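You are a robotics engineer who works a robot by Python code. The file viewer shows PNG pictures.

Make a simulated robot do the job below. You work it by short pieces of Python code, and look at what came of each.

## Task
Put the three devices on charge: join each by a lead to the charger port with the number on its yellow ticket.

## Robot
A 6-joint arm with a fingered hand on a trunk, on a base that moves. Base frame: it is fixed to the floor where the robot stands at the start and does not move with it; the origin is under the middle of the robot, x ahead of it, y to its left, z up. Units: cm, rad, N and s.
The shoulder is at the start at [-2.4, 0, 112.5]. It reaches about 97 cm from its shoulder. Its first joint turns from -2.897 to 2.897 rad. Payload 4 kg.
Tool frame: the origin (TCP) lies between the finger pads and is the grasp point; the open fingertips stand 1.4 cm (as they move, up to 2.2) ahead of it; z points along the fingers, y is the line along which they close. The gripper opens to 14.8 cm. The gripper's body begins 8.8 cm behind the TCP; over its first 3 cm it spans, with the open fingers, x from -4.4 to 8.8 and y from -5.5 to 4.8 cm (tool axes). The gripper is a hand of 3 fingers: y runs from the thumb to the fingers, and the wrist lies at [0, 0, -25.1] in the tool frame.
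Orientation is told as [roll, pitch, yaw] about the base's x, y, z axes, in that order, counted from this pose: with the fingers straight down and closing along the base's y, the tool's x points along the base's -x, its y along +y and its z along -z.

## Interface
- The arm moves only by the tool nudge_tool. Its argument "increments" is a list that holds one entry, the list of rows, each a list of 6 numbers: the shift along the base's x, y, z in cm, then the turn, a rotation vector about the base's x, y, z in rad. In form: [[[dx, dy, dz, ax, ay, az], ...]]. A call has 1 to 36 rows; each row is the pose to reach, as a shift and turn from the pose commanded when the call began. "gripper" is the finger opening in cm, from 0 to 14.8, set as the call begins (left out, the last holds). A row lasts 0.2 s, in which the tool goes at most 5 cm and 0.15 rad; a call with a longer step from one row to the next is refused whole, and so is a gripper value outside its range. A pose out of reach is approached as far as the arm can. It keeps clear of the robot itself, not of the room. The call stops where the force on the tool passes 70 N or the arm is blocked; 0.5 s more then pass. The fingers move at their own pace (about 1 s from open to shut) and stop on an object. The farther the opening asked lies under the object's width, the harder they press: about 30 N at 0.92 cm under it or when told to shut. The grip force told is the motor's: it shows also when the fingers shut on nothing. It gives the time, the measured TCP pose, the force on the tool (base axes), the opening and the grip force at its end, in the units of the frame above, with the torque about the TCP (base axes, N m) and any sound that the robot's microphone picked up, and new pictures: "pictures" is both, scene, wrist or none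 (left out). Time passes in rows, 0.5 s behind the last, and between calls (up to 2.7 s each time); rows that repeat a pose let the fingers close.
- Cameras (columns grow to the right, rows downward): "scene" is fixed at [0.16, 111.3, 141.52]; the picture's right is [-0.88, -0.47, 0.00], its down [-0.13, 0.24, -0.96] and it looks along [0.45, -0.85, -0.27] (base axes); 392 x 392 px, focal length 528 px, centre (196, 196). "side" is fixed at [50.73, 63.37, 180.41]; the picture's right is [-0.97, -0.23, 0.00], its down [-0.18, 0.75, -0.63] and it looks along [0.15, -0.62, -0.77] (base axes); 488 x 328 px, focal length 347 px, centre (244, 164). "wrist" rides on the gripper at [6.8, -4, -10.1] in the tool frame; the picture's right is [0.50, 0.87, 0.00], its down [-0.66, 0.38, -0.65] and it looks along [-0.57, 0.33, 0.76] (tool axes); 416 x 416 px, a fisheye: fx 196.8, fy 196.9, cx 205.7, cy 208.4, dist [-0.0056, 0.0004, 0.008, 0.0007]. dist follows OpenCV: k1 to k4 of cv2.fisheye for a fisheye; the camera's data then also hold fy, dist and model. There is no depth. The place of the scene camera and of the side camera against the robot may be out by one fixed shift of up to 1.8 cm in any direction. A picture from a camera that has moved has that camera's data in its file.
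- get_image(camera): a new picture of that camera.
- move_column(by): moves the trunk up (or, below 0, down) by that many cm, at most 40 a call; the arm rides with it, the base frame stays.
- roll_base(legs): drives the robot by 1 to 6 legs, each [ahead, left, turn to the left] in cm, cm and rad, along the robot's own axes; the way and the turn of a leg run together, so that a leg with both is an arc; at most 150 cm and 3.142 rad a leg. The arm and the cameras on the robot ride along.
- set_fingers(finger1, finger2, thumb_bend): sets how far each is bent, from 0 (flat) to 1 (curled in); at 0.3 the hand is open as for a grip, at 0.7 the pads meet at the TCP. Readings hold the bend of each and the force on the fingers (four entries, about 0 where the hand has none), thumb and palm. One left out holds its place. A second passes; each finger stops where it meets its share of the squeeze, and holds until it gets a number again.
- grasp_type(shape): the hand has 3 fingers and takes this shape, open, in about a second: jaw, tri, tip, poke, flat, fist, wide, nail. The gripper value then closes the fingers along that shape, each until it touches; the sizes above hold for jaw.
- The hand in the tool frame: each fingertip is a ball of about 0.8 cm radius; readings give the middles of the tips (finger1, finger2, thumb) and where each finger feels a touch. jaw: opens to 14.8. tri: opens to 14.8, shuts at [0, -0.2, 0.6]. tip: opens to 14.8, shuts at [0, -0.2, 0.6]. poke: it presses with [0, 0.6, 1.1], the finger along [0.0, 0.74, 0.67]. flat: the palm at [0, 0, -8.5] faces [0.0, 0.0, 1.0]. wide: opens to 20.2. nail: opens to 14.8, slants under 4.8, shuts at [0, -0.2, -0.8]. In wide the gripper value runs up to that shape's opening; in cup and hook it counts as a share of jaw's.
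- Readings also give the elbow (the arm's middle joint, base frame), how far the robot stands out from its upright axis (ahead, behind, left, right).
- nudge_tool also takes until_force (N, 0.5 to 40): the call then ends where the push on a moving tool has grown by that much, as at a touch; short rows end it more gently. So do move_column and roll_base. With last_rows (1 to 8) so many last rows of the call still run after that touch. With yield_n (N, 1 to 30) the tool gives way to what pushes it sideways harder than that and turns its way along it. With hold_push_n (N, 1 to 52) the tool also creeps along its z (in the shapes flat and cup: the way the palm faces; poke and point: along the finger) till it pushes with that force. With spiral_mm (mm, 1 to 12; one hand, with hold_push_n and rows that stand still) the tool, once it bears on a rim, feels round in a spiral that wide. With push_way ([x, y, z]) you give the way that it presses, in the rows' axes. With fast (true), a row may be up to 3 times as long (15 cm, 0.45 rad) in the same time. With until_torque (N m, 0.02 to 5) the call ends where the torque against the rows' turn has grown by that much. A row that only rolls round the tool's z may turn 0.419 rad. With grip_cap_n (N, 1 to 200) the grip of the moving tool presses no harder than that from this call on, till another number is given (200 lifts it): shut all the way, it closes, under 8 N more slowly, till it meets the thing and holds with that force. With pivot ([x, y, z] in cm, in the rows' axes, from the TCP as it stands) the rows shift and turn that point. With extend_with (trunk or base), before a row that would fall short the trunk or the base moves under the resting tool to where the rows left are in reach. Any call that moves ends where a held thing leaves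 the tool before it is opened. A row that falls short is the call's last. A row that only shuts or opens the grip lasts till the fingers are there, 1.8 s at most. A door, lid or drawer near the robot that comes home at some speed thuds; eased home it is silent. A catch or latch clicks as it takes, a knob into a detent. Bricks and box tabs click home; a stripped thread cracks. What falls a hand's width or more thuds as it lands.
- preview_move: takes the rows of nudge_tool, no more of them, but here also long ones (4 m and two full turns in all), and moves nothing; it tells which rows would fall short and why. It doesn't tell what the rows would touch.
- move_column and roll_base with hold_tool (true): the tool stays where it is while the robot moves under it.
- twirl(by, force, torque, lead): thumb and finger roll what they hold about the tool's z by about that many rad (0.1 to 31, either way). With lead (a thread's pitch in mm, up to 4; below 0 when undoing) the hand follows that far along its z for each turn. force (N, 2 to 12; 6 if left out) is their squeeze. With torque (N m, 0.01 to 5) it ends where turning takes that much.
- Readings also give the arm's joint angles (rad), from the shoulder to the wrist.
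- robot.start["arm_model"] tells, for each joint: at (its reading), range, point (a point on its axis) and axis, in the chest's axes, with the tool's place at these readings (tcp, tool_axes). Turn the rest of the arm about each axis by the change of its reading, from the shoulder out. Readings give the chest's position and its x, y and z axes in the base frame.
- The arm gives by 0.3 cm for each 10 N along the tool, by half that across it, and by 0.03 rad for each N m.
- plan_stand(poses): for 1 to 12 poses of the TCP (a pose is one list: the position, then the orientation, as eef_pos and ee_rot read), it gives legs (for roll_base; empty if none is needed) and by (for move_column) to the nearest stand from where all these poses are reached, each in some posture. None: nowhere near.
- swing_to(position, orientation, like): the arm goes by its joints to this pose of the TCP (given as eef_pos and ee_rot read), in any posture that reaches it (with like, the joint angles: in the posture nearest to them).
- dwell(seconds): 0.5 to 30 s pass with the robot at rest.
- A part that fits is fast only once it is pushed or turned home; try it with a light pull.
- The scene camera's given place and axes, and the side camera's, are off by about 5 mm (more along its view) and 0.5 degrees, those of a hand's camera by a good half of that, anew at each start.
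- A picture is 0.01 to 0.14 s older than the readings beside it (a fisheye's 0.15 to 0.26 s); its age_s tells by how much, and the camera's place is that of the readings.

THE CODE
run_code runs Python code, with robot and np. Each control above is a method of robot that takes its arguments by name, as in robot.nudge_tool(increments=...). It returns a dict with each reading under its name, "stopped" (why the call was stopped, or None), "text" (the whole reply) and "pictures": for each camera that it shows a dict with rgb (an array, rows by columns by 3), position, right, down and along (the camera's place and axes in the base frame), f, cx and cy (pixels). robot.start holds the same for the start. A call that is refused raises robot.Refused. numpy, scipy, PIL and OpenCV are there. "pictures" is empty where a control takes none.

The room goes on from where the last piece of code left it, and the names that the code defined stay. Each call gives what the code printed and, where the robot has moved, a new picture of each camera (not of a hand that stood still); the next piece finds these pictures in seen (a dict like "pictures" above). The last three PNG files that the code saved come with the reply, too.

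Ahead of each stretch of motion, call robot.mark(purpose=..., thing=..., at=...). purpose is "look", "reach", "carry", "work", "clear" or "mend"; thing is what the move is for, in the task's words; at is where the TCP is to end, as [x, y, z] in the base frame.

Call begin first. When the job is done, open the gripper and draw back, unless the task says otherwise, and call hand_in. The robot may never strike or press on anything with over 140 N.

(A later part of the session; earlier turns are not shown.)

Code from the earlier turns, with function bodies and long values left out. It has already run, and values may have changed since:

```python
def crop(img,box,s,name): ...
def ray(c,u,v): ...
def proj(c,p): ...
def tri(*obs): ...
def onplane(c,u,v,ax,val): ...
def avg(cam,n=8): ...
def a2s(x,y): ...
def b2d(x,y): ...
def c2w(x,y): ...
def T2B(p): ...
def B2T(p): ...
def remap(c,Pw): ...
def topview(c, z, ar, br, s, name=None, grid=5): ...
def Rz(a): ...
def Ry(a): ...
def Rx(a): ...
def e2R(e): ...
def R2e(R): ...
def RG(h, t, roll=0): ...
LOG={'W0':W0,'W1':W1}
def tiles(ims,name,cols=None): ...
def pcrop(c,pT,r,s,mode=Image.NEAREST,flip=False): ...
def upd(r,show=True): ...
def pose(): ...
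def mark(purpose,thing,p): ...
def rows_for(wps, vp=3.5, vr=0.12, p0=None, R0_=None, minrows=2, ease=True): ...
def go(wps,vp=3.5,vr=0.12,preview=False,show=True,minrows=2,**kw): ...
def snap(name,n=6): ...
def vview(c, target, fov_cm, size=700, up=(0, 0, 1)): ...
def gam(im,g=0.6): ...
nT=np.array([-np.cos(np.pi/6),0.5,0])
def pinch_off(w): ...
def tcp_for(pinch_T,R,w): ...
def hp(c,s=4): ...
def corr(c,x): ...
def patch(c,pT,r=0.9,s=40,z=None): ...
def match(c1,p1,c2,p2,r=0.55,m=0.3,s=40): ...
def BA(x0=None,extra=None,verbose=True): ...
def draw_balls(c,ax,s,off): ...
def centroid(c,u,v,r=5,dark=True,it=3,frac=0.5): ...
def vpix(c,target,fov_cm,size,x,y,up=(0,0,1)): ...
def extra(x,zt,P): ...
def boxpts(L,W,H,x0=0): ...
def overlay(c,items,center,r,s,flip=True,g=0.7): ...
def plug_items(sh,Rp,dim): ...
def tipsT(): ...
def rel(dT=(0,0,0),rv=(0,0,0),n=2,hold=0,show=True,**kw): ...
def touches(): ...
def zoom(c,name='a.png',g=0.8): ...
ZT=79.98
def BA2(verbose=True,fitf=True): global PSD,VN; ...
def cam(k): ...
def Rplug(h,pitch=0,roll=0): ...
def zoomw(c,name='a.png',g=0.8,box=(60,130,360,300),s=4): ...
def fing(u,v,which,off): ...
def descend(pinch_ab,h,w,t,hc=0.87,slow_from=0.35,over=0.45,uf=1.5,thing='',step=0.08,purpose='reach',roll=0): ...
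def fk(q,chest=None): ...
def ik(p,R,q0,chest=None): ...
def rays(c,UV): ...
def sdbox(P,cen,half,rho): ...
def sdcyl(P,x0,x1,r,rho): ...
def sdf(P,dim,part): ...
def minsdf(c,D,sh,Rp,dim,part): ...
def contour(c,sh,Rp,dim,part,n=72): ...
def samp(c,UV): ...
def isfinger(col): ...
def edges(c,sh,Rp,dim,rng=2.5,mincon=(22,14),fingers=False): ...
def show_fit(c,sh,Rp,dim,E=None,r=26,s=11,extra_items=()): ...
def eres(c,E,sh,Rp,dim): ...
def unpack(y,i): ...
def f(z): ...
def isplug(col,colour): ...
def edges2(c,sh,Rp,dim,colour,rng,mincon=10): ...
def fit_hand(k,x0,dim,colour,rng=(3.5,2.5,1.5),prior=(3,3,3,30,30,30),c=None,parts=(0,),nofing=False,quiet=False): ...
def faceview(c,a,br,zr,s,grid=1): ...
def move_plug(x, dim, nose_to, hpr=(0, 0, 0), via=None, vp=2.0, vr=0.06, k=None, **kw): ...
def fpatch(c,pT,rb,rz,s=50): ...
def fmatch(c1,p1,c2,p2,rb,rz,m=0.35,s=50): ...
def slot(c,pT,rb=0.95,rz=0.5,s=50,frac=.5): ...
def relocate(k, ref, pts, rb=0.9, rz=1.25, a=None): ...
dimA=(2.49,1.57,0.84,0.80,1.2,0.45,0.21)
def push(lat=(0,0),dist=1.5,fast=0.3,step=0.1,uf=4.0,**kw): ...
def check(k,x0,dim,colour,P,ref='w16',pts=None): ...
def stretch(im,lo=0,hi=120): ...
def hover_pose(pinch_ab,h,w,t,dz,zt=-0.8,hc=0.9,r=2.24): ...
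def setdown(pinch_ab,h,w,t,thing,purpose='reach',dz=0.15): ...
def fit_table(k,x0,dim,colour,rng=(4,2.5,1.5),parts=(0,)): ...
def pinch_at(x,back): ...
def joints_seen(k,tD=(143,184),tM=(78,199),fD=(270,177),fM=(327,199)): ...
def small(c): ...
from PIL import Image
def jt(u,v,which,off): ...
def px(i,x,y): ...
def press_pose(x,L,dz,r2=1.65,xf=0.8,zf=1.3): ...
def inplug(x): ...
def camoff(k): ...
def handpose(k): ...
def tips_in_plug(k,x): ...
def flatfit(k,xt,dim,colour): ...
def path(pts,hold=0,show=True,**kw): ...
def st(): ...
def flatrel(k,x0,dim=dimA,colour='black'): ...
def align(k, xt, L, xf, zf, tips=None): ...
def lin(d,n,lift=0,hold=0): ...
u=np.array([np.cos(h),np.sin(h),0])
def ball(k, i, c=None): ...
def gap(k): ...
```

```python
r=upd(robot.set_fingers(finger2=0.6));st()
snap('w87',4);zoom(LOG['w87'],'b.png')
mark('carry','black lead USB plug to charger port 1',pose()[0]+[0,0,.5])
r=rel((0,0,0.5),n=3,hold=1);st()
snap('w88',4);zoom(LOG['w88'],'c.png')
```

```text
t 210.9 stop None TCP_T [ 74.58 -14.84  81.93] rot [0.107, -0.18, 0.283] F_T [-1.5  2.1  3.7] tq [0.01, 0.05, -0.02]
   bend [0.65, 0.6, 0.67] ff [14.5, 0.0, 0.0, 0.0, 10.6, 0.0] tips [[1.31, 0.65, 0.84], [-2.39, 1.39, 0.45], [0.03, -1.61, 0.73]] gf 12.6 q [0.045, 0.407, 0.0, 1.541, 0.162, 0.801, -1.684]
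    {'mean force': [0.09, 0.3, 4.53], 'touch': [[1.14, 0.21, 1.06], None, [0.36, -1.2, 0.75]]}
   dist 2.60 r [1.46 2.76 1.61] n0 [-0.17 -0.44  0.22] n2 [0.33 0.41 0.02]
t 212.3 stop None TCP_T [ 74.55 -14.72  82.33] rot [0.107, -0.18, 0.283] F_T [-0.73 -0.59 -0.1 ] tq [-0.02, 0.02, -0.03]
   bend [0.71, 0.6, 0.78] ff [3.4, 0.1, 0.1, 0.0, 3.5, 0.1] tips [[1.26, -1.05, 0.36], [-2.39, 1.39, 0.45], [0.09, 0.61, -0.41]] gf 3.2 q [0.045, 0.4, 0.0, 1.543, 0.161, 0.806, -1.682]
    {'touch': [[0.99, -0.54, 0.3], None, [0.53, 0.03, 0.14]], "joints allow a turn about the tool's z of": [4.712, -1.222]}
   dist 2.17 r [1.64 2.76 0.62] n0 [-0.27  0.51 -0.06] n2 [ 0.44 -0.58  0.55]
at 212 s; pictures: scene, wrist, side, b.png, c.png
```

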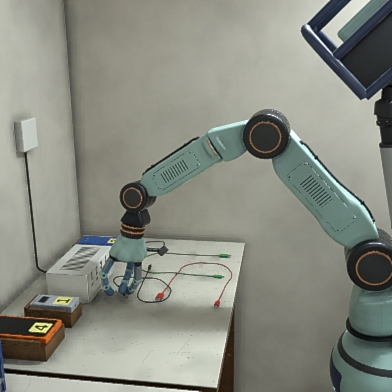

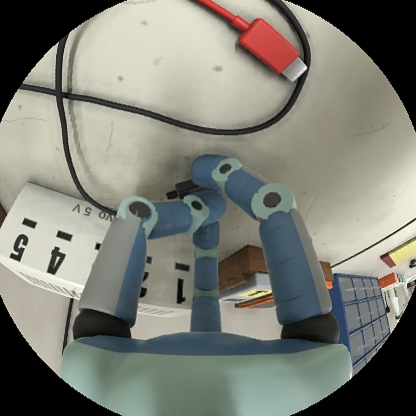

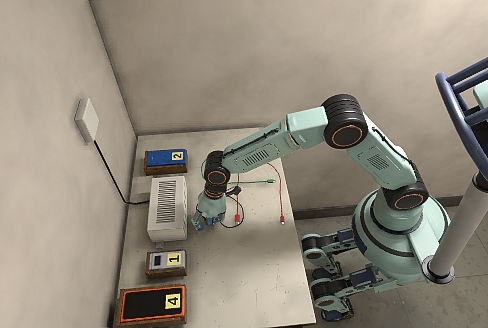

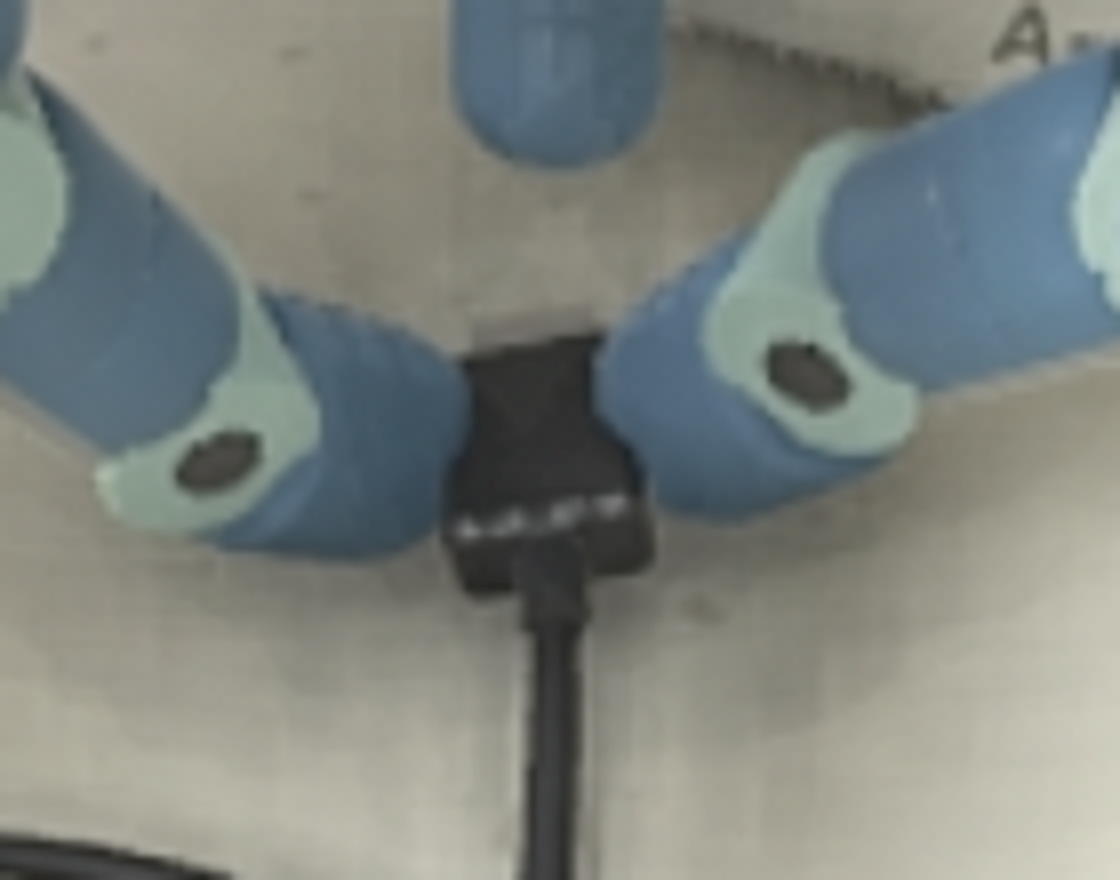

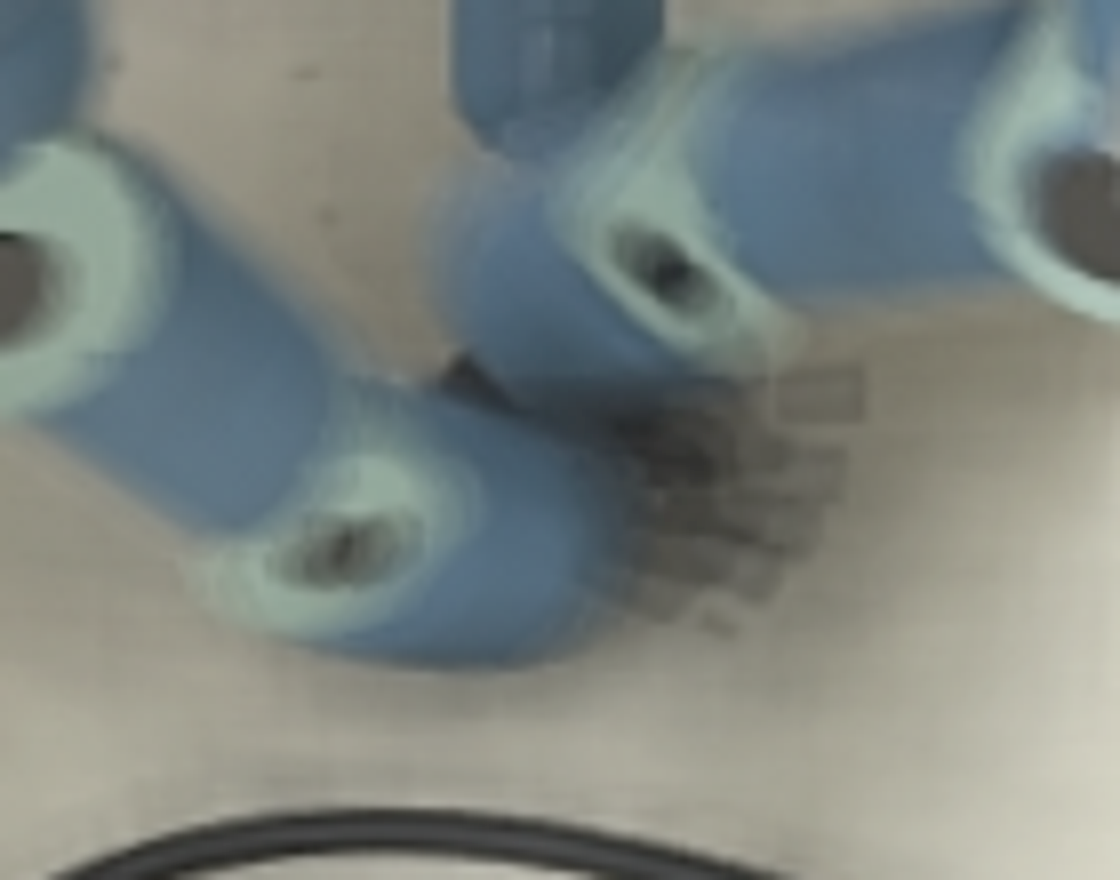

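```python
r=upd(robot.dwell(seconds=0.5));st()
c=snap('w89',4);zoom(c,'b.png')
Image.fromarray(np.clip(c['rgb'],0,255).astype(np.uint8)).resize((1040,1040),Image.LANCZOS).save('a.png')
s=avg('side',4)
Image.fromarray(np.clip(s['rgb'],0,255).astype(np.uint8)).crop((150,130,310,260)).resize((1280,1040),Image.LANCZOS).save('c.png')
```

```text
t 213.8 stop None TCP_T [ 74.4  -14.72  82.55] rot [0.105, -0.185, 0.284] F_T [ 0.73 -0.04  5.8 ] tq [-0.06, -0.04, 0.03]
   bend [0.72, 0.6, 0.72] ff [10.4, 0.1, 0.0, 0.0, 12.9, 0.1] tips [[1.45, -1.81, 0.21], [-2.39, 1.39, 0.45], [-0.08, -0.8, 0.57]] gf 11.5 q [0.045, 0.396, 0.0, 1.541, 0.159, 0.808, -1.681]
    {'mean force': [1.26, 0.41, 6.15], 'touch': [[1.16, -1.7, 1.27], None, [0.45, -1.01, 1.14]]}
   dist 1.87 r [2.32 2.76 0.8 ] n0 [-0.29  0.11  1.06] n2 [ 0.53 -0.21  0.57]
at 214 s; pictures: scene, wrist, side, b.png, a.png, c.png
```

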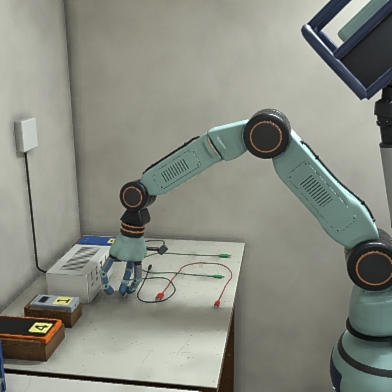

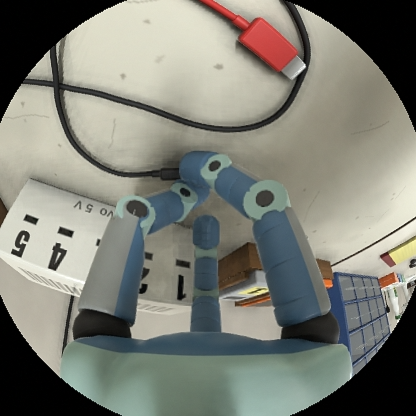

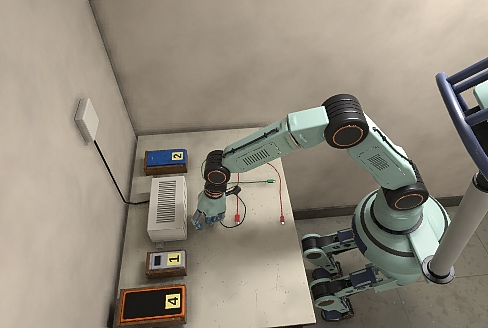

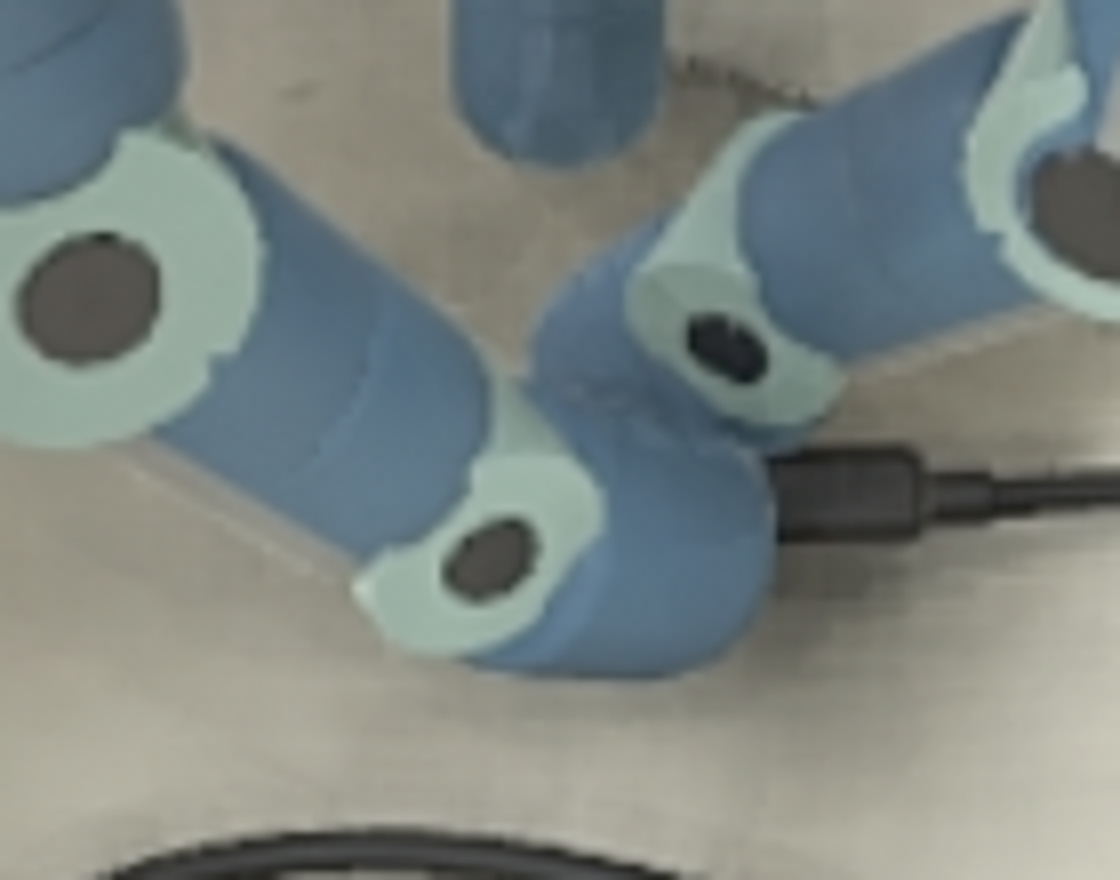

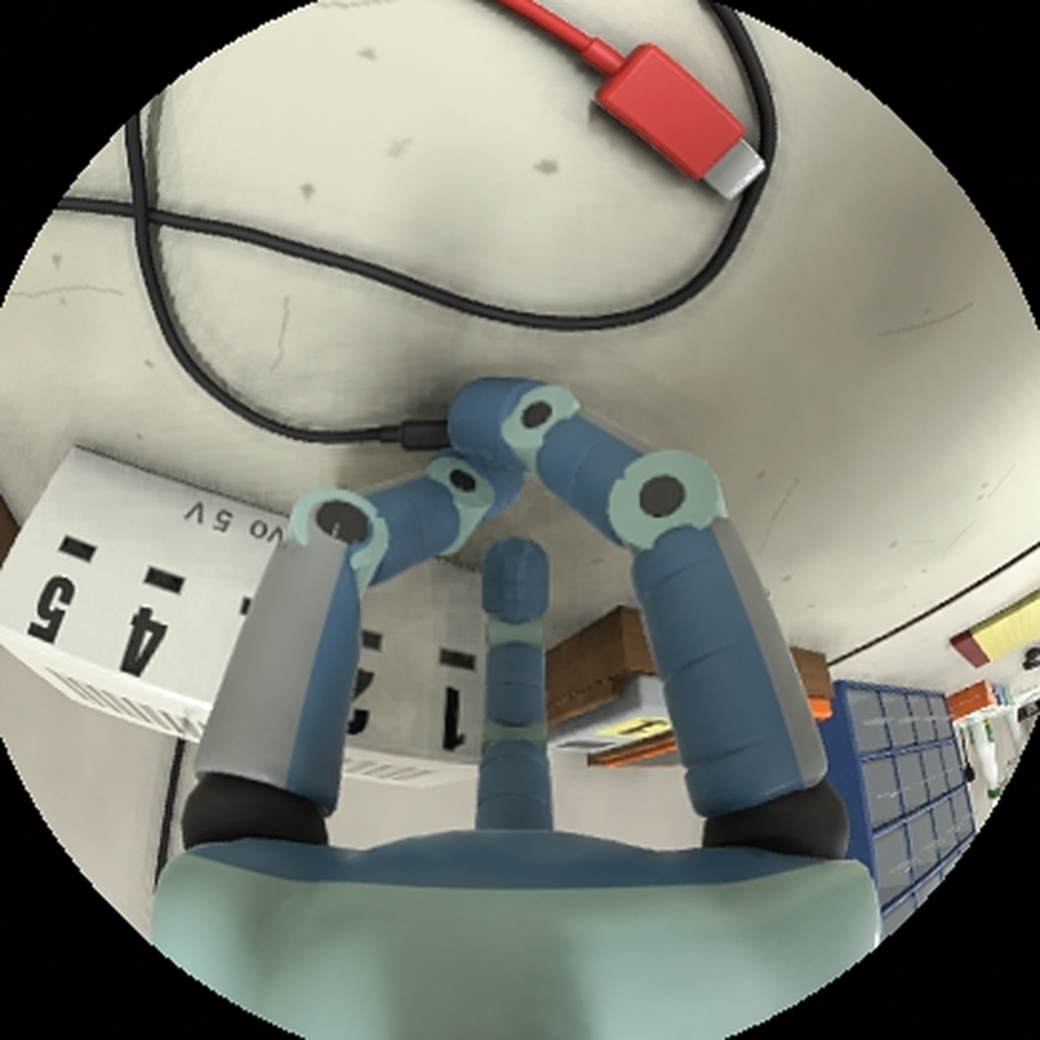

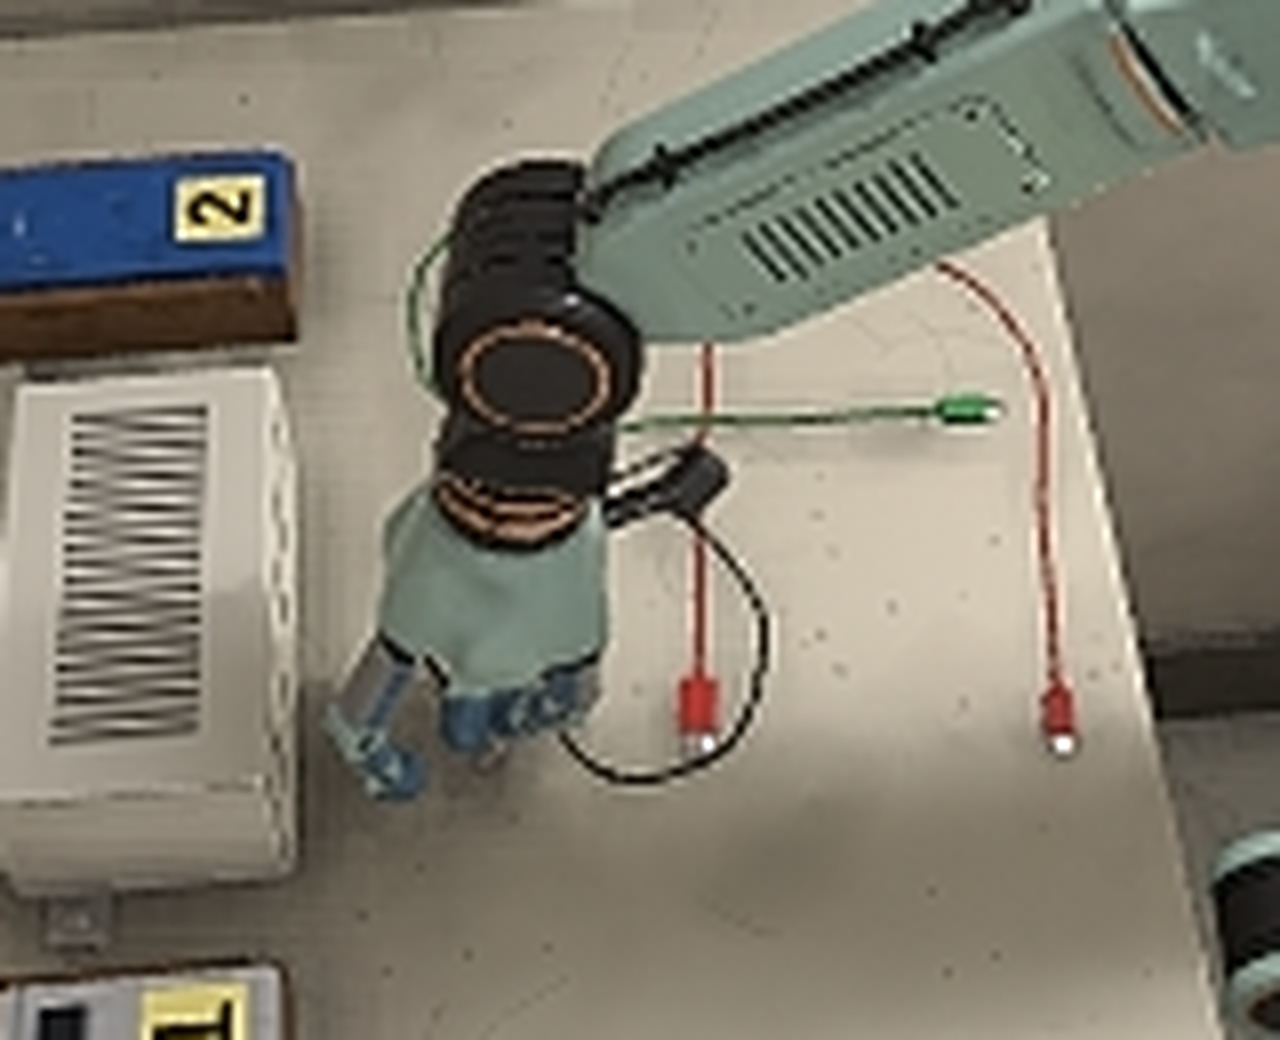

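```python
mark('mend','black lead USB plug: let it lie',pose()[0])
r=upd(robot.set_fingers(finger1=0.58,thumb_bend=0.58));st()
c=snap('w90',4);zoom(c,'b.png')
topview(cam('w90'),ZT+0.5,(62,81),(-28,-6),45,'a.png')
```

```text
t 215.0 stop None TCP_T [ 74.45 -14.7   82.56] rot [0.1, -0.183, 0.284] F_T [-0.43 -1.55  4.7 ] tq [-0.3, -0.08, -0.07]
   bend [0.57, 0.6, 0.51] ff [0.0, 0.0, 0.0, 0.0, 2.6, 0.1] tips [[3.75, -0.43, 0.55], [-2.39, 1.39, 0.45], [-0.02, -5.22, 0.93]] gf 1.1 q [0.044, 0.398, 0.0, 1.543, 0.154, 0.808, -1.677]
    {'mean force': [0.14, 0.64, 3.66], 'touch': [None, None, [0.18, -4.69, 1.04]]}
   dist 6.11 r [3.77 2.76 5.22] n2 [0.2  0.53 0.11]
at 215 s; pictures: scene, wrist, side, b.png, a.png
```

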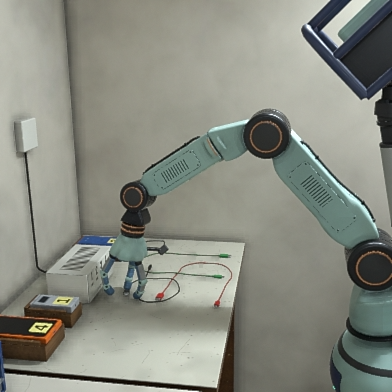

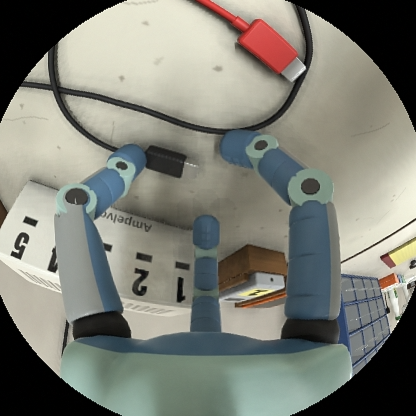

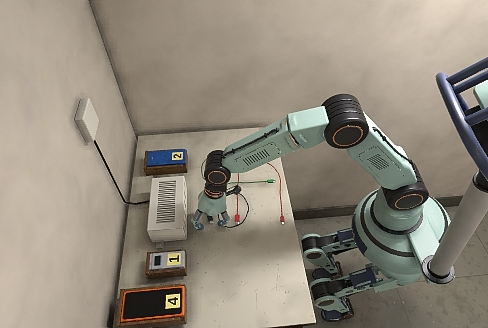

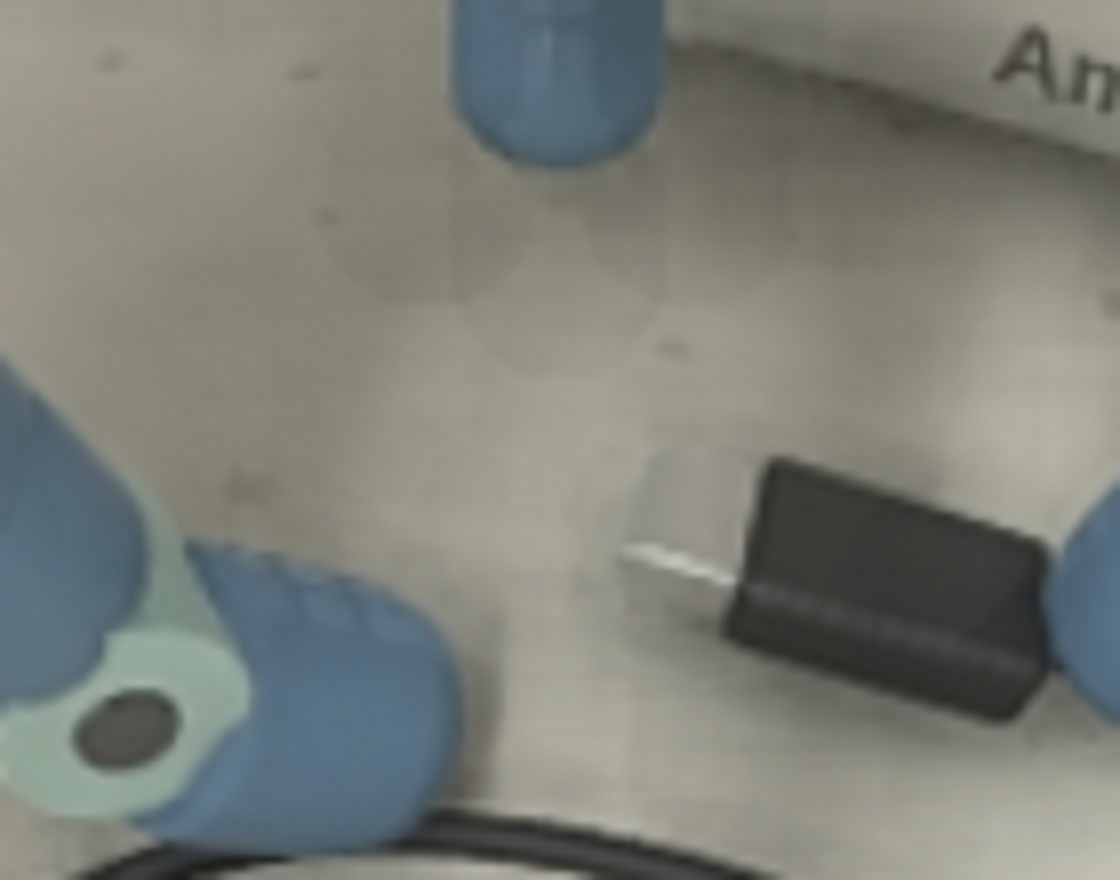

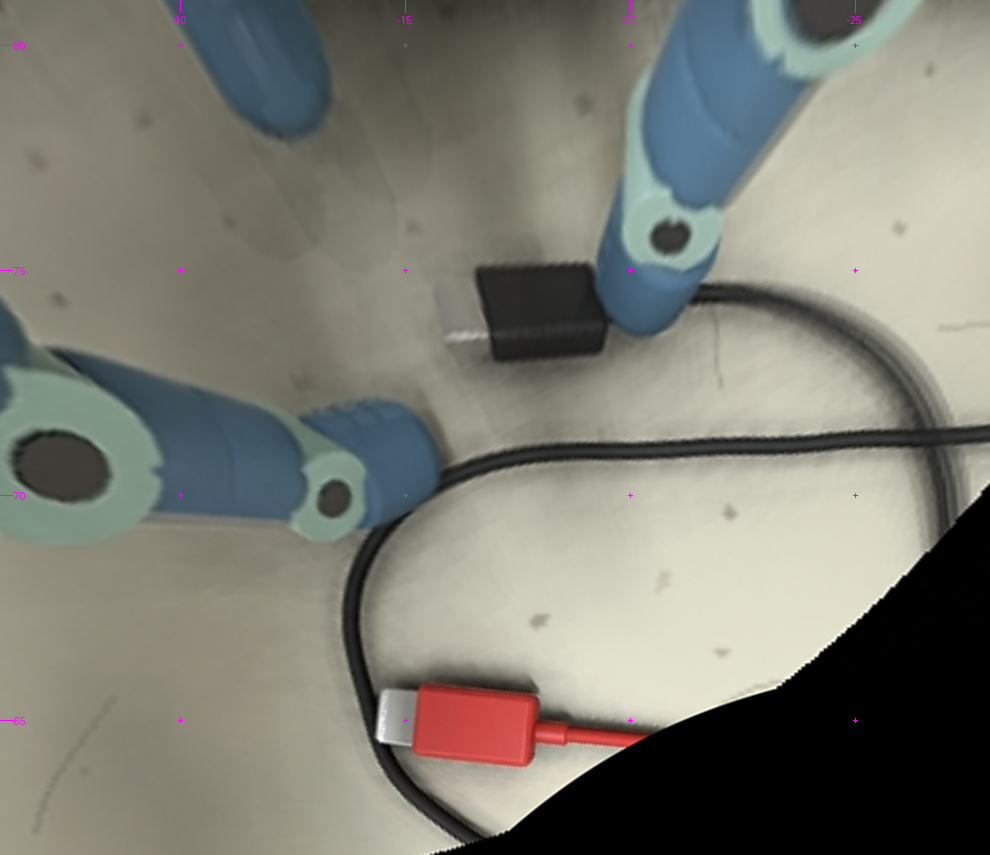

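```python
xt,im=fit_table('w90',[74.0,-16.8,90],dimA,'black');im.save('a.png')
def gpose(x,back,L,dz,r=2.05,hc=0.95):
    # pad pinch of thumb and finger 1, 'back' behind the shoulder once shut (r=1.6)
    R=RG(x[2],L);d=np.array([np.cos(np.radians(x[2])),np.sin(np.radians(x[2]))])
    p=T2B([*(np.array(x[:2])-back*d),0])-R@(-nT*0.8+[0,0,.6]);p[2]=ZT+hc+dz-(R@(-nT*r/2+[0,0,.6]))[2];return p,R
pe,Rh=gpose(xt,1.6,16,3.0);p,R=pose()
wp=[(p+[0,0,1.8],R),(pe,Rh)]
go(wp,vp=1.5,vr=0.12,preview=True)
pe0,_=gpose(xt,1.6,16,0);print(ik(pe0,Rh,[0,0.4,0,1.5,0.3,1,-2.7]))
print(robot.start['arm_model']['joints'][-1] if 'joints' in robot.start['arm_model'] else robot.start['arm_model'])
```

```text
w90 shoulder,heading [ 74.   -16.78  94.76] rms 1.55 62
13 every row is in reach
fingertips at the last pose, as now bent (base frame): [[75.7, 3.9, 83.0], [74.8, 9.9, 84.8], [79.0, 7.3, 83.2]]
(array([ 0.17,  0.56,  0.  ,  1.28,  0.33,  1.18, -3.02]), np.float64(3.247829457220432e-06))
{'at': [0.82205, 0.00244, 0.0, 1.35839, 0.09791, 1.6893, -2.37679], 'range': [[-2.86234, 2.86234], [-1.46608, 2.05949], [0.0, 0.0], [0.03491, 2.56563], [-2.86234, 2.86234], [-2.00713, 2.00713], [-3.00197, 3.00197]], 'point': [[3.0, 0.0, -16.75], [3.0, 0.0, 0.0], [3.02, -0.02, 11.23], [5.65, -2.85, 37.43], [12.47, -10.2, 43.45], [28.12, -27.03, 48.35], [29.05, -27.03, 41.42]], 'axis': [[0.0, 0.0, -1.0], [0.7325, 0.6807, 0.0], [0.0, 0.0, 0.0], [0.7325, 0.6807, 0.0], [0.6658, -0.7164, 0.2085], [0.7152, 0.6924, 0.0955], [0.1326, -0.0001, -0.9912]], 'slides': [False, False, False, False, False, False, False], 'tcp': [31.44, -27.04, 23.51], 'tool_axes': [[-0.9912, 0.0, -0.1326], [0.0, 1.0, -0.0001], [0.1326, -0.0001, -0.9912]]}
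at 216 s; pictures: scene, wrist, side, a.png
```

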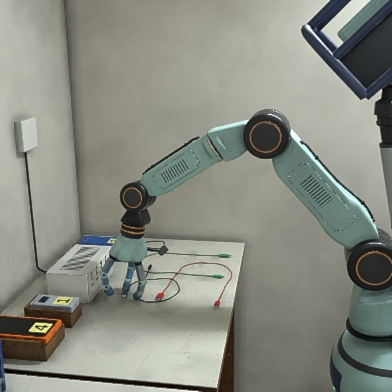

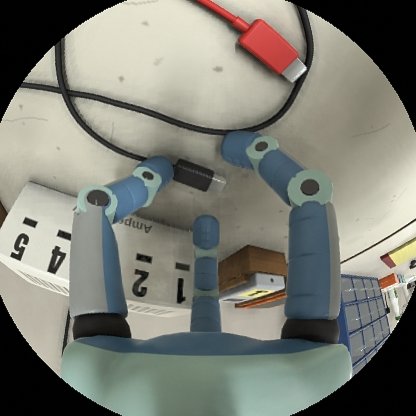

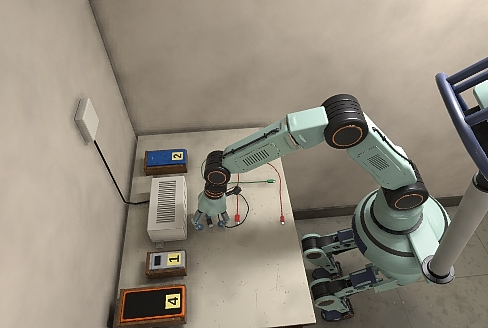

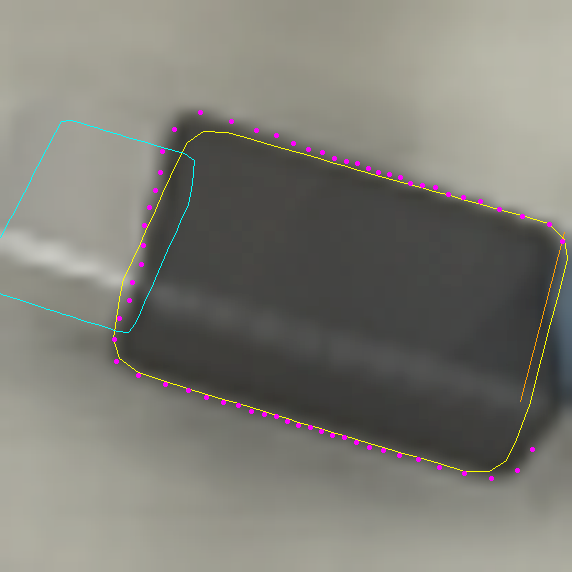

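```python
r=upd(robot.dwell(seconds=0.5));st()
c=snap('w91',4);zoom(c,'b.png');c=cam('w91')
q=B2T(onplane(c,212,180,2,ZT+.6));q2=B2T(onplane(c,175,170,2,ZT+.6));print(q,q2)
xt,im=fit_table('w91',[q[0],q[1],np.degrees(np.arctan2(q[1]-q2[1],q[0]-q2[0]))],dimA,'black');im.save('a.png')
```

```text
t 216.1 stop None TCP_T [ 74.25 -14.85  82.39] rot [0.104, -0.181, 0.285] F_T [ 0.27 -1.05  2.1 ] tq [-0.09, -0.04, -0.01]
   bend [0.58, 0.6, 0.61] ff [0.1, 0.0, 0.1, 0.0, 0.1, 0.1] tips [[3.58, -0.18, 0.63], [-2.39, 1.39, 0.45], [0.0, -3.21, 0.9]] gf 0.1 q [0.045, 0.398, 0.0, 1.543, 0.157, 0.806, -1.679]
    {'mean force': [0.55, -0.65, 2.29]}
   dist 4.70 r [3.58 2.76 3.21]
[ 73.84 -14.53  80.58] [ 74.16 -17.17  80.58]
w91 shoulder,heading [ 74.28 -14.46  88.82] rms 1.16 57
at 216 s; pictures: scene, wrist, side, b.png, a.png
```

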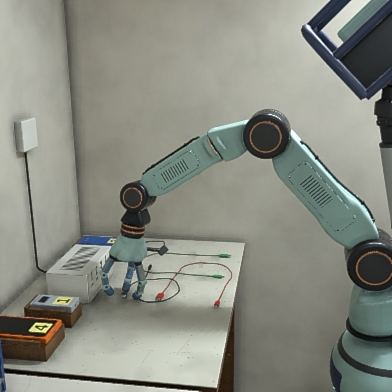

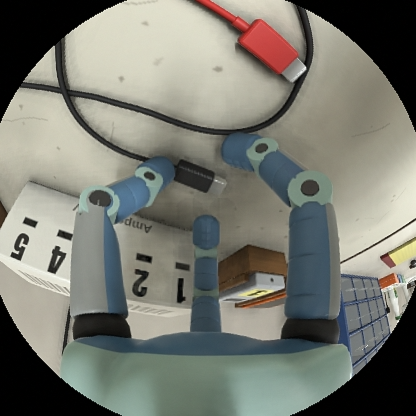

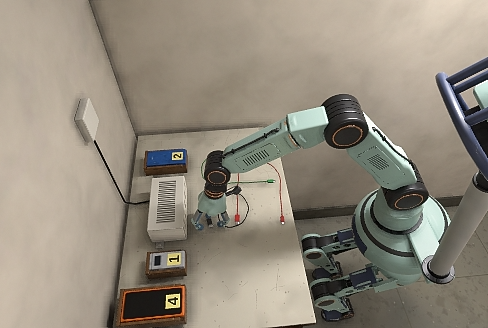

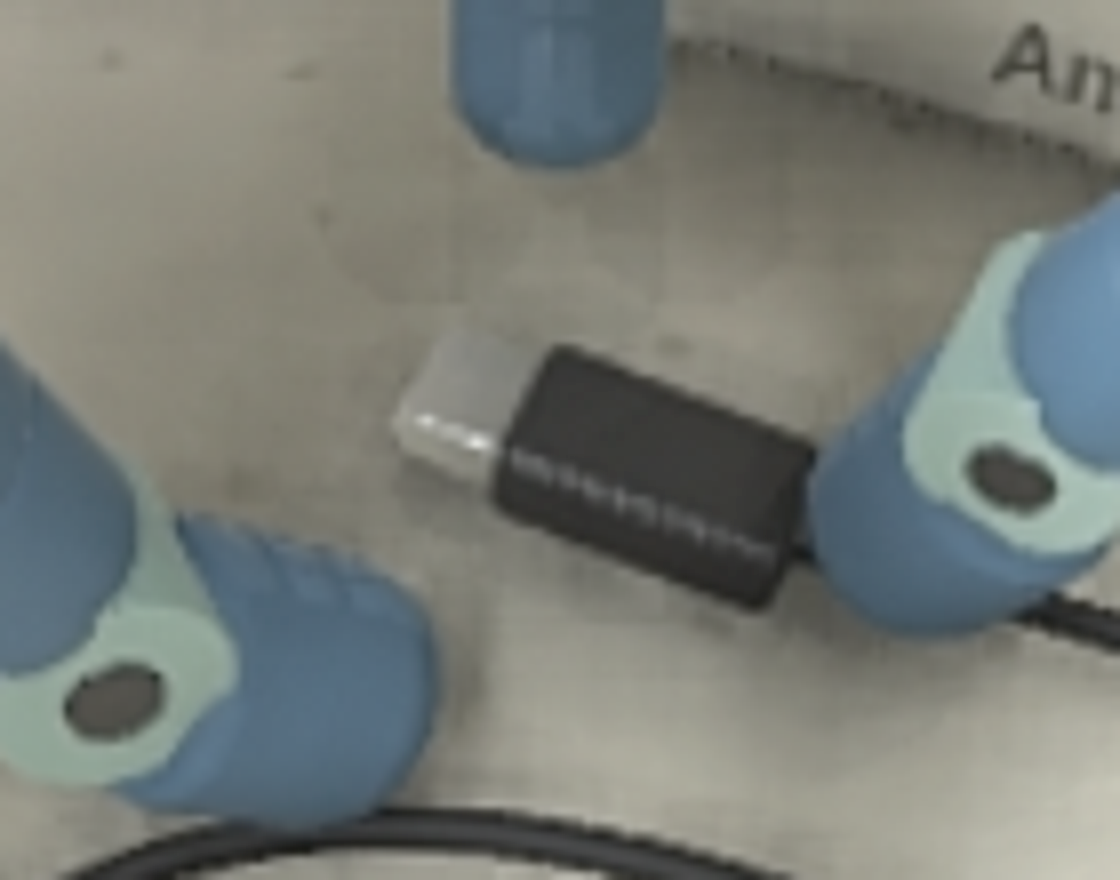

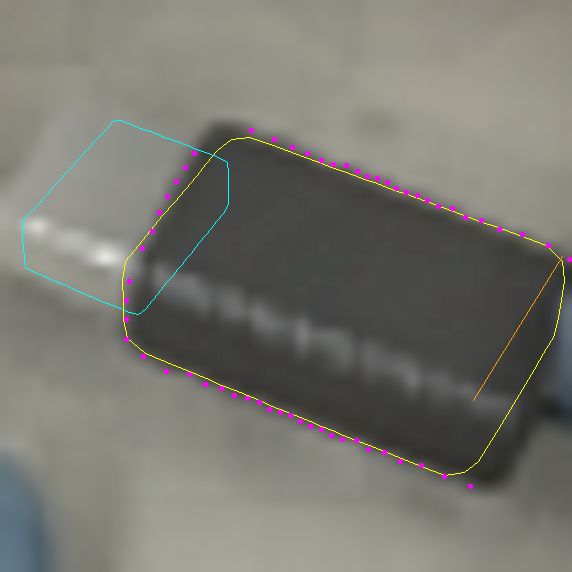

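```python
xt=np.array([74.2,-14.45,88.8])
pe,Rh=gpose(xt,1.6,16,2.2);p,R=pose()
mark('reach','black lead USB plug',pe-[0,0,2.2])
r=go([(p+[0,0,2.0],R),(pe,Rh)],vp=1.5,vr=0.13,grip_cap_n=200);st()
r=upd(robot.set_fingers(finger1=0.625,finger2=0.08,thumb_bend=0.625));st()
snap('w92',4);zoom(LOG['w92'],'b.png')
xt,t,im=flatrel('w92',xt);im.save('a.png')
```

```text
t 218.8 stop None TCP_T [ 74.38 -15.25  83.85] rot [0.14, -0.239, 1.344] F_T [ 0.65 -1.18  0.4 ] tq [-0.01, 0.0, -0.04]
   bend [0.57, 0.6, 0.61] ff [0.0, 0.1, 0.0, 0.0, 0.1, 0.1] tips [[2.82, 1.63, 0.62], [-2.39, 1.39, 0.45], [0.03, -3.13, 0.89]] gf 0.1 q [0.129, 0.513, 0.0, 1.3, 0.33, 1.164, -2.871]
    {"joints allow a turn about the tool's z of": [5.76, 0.0]}
   dist 5.52 r [3.26 2.76 3.13]
t 220.0 stop None TCP_T [ 74.37 -15.26  83.84] rot [0.141, -0.237, 1.341] F_T [-0.13 -0.06  0.  ] tq [0.02, -0.04, -0.01]
   bend [0.62, 0.22, 0.63] ff [0.0, 0.1, 0.0, 0.1, 0.1, 0.0] tips [[2.0, 1.22, 0.63], [-8.05, 4.64, -0.08], [0.01, -2.28, 0.58]] gf 0.1 q [0.129, 0.513, 0.0, 1.3, 0.33, 1.164, -2.868]
    {'mean force': [0.04, 0.06, -0.39]}
   dist 4.03 r [2.34 9.29 2.28]
numpy/_core/fromnumeric.py:3860: RuntimeWarning: Mean of empty slice.
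  return _methods._mean(a, axis=axis, dtype=dtype,
numpy/_core/_methods.py:144: RuntimeWarning: invalid value encountered in scalar divide
  ret = ret.dtype.type(ret / rcount)
w92 shoulder,heading [ 74.2  -14.45  88.8 ] rms nan 0
   f2 [ 8.08 -0.23  6.5 ] f1 [-1.75  1.85  2.99] th [-1.8  -2.18  3.03]
at 220 s; pictures: scene, wrist, side, b.png, a.png
```

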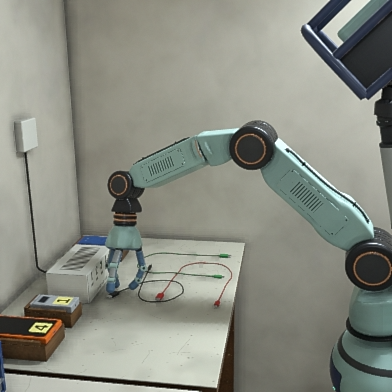

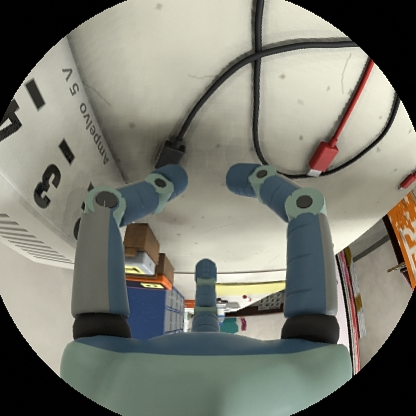

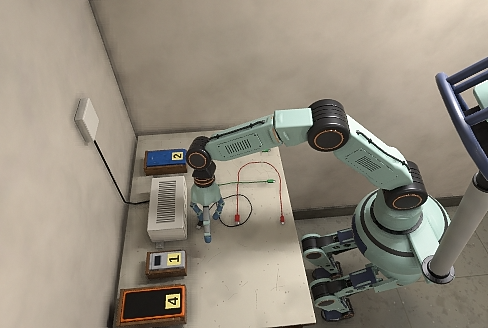

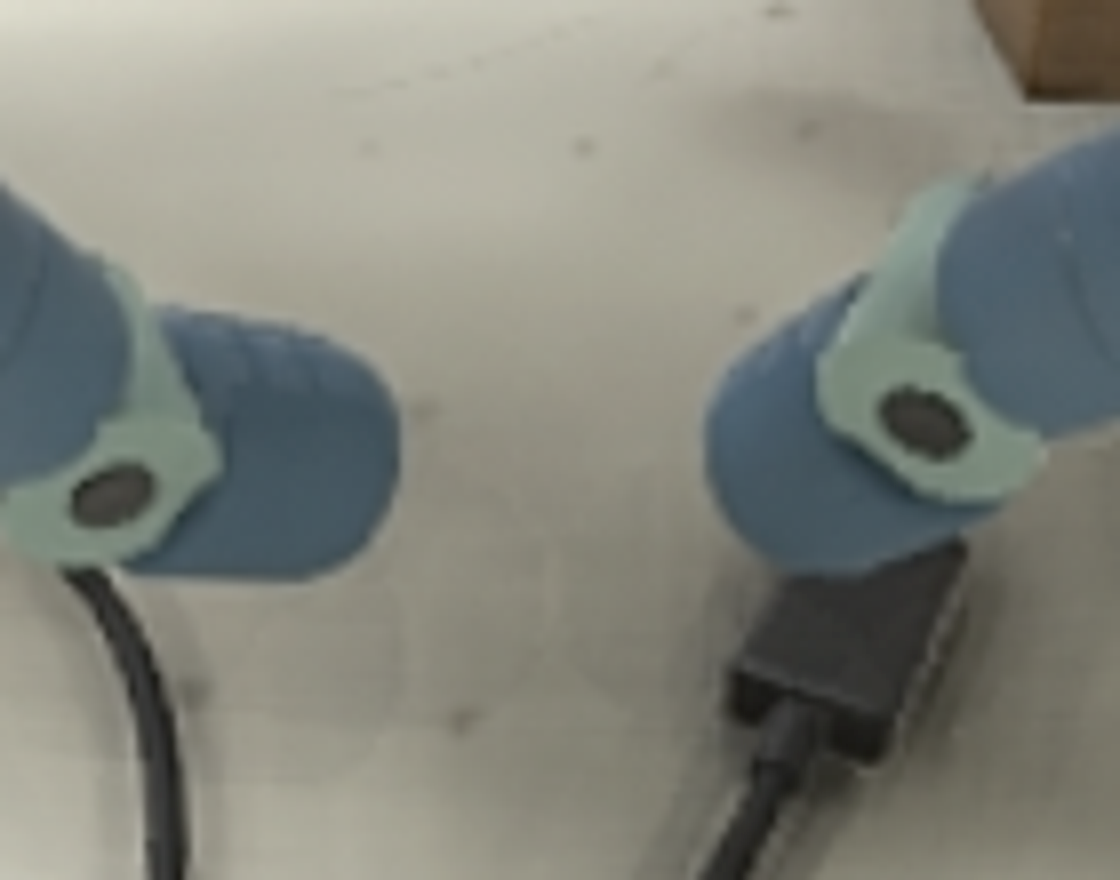

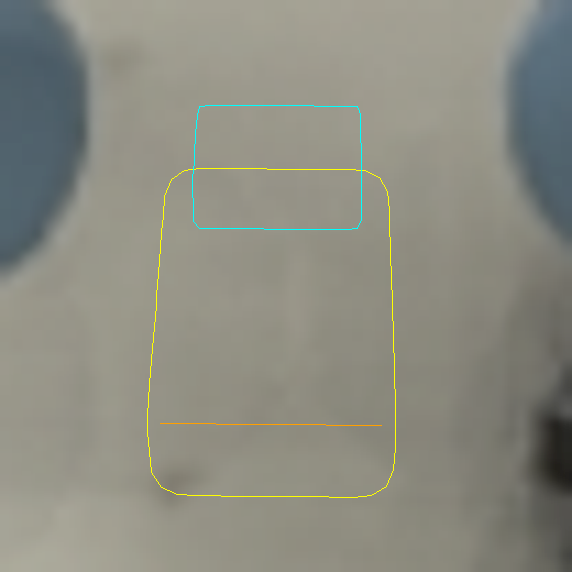

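```python
c=cam('w92')
q2=B2T(onplane(c,172,146,2,ZT+.6));q=B2T(onplane(c,165,166,2,ZT+.8));print(q,q2)
topview(c,ZT+0.6,(62,82),(-28,-6),45,'b.png')
for hh in (50,60,70):
    x0=[q2[0]+2.49*np.cos(np.radians(hh)),q2[1]+2.49*np.sin(np.radians(hh)),hh]
    xt,im=fit_table('w92',x0,dimA,'black')
    if hh==60:im.save('a.png')
```

```text
[ 77.41 -15.53  80.78] [ 76.66 -17.25  80.58]
w92 shoulder,heading [ 78.06 -15.33  45.92] rms 1.79 45
w92 shoulder,heading [ 77.69 -15.01  60.42] rms 1.37 46
w92 shoulder,heading [ 77.57 -14.93  64.01] rms 1.46 46
at 220 s; pictures: b.png, a.png
```

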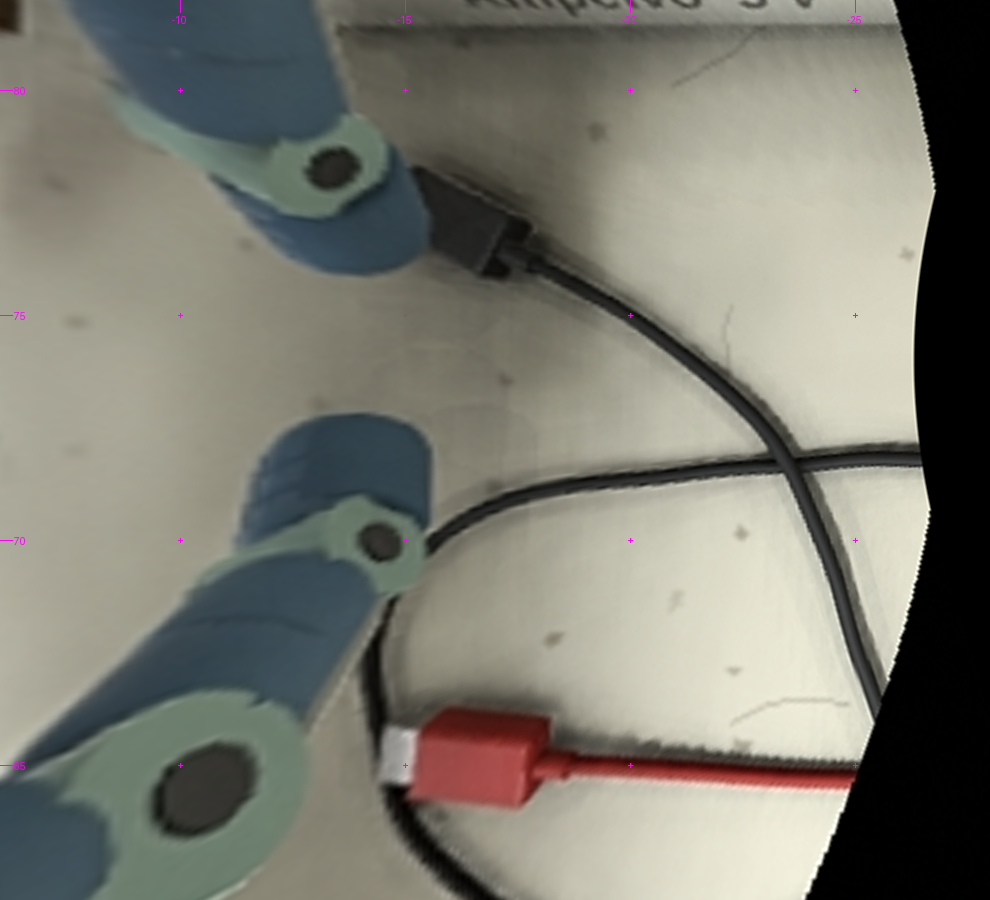

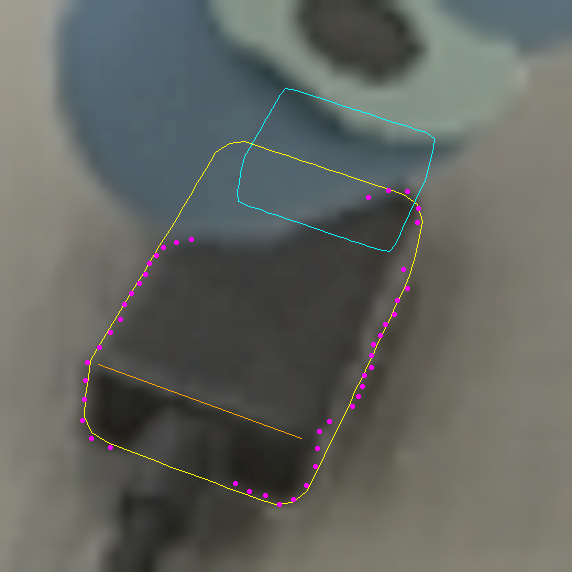

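```python
xt=np.array([77.65,-15.0,61.5])
mark('reach','black lead USB plug',T2B([76.6,-16.5,82]))
r=upd(robot.set_fingers(finger1=0.9,finger2=0.648,thumb_bend=0.612));st()
r=upd(robot.dwell(seconds=0.5));st()
c=snap('w93',4);Image.fromarray(np.clip(c['rgb'],0,255).astype(np.uint8)).resize((1040,1040),Image.LANCZOS).save('a.png')
```

```text
t 221.2 stop None TCP_T [ 74.37 -15.26  83.84] rot [0.141, -0.237, 1.341] F_T [ 0.66 -0.23  0.3 ] tq [-0.01, -0.03, -0.01]
   bend [0.89, 0.6, 0.62] ff [0.0, 0.0, 0.0, 0.0, 0.1, 0.0] tips [[-1.48, -0.83, -2.47], [-2.18, 1.32, 0.78], [-0.02, -2.4, 0.52]] gf 0.1 q [0.129, 0.513, 0.0, 1.3, 0.33, 1.164, -2.868]
    {'mean force': [0.32, -0.16, 0.01]}
   dist 3.68 r [1.7  2.55 2.4 ]
t 221.7 stop None TCP_T [ 74.37 -15.26  83.84] rot [0.141, -0.237, 1.341] F_T [-0.31  0.32  0.  ] tq [0.0, -0.01, -0.01]
   bend [0.9, 0.64, 0.37] ff [0.0, 0.0, 0.0, 0.0, 0.0, 0.0] tips [[-1.54, -0.91, -2.57], [-1.68, 1.01, 0.61], [0.03, -2.27, 0.48]] gf 0.0 q [0.129, 0.513, 0.0, 1.3, 0.33, 1.164, -2.868]
    {'mean force': [0.02, -0.53, 0.34]}
   dist 3.69 r [1.79 1.96 2.27]
at 222 s; pictures: scene, wrist, side, a.png
```

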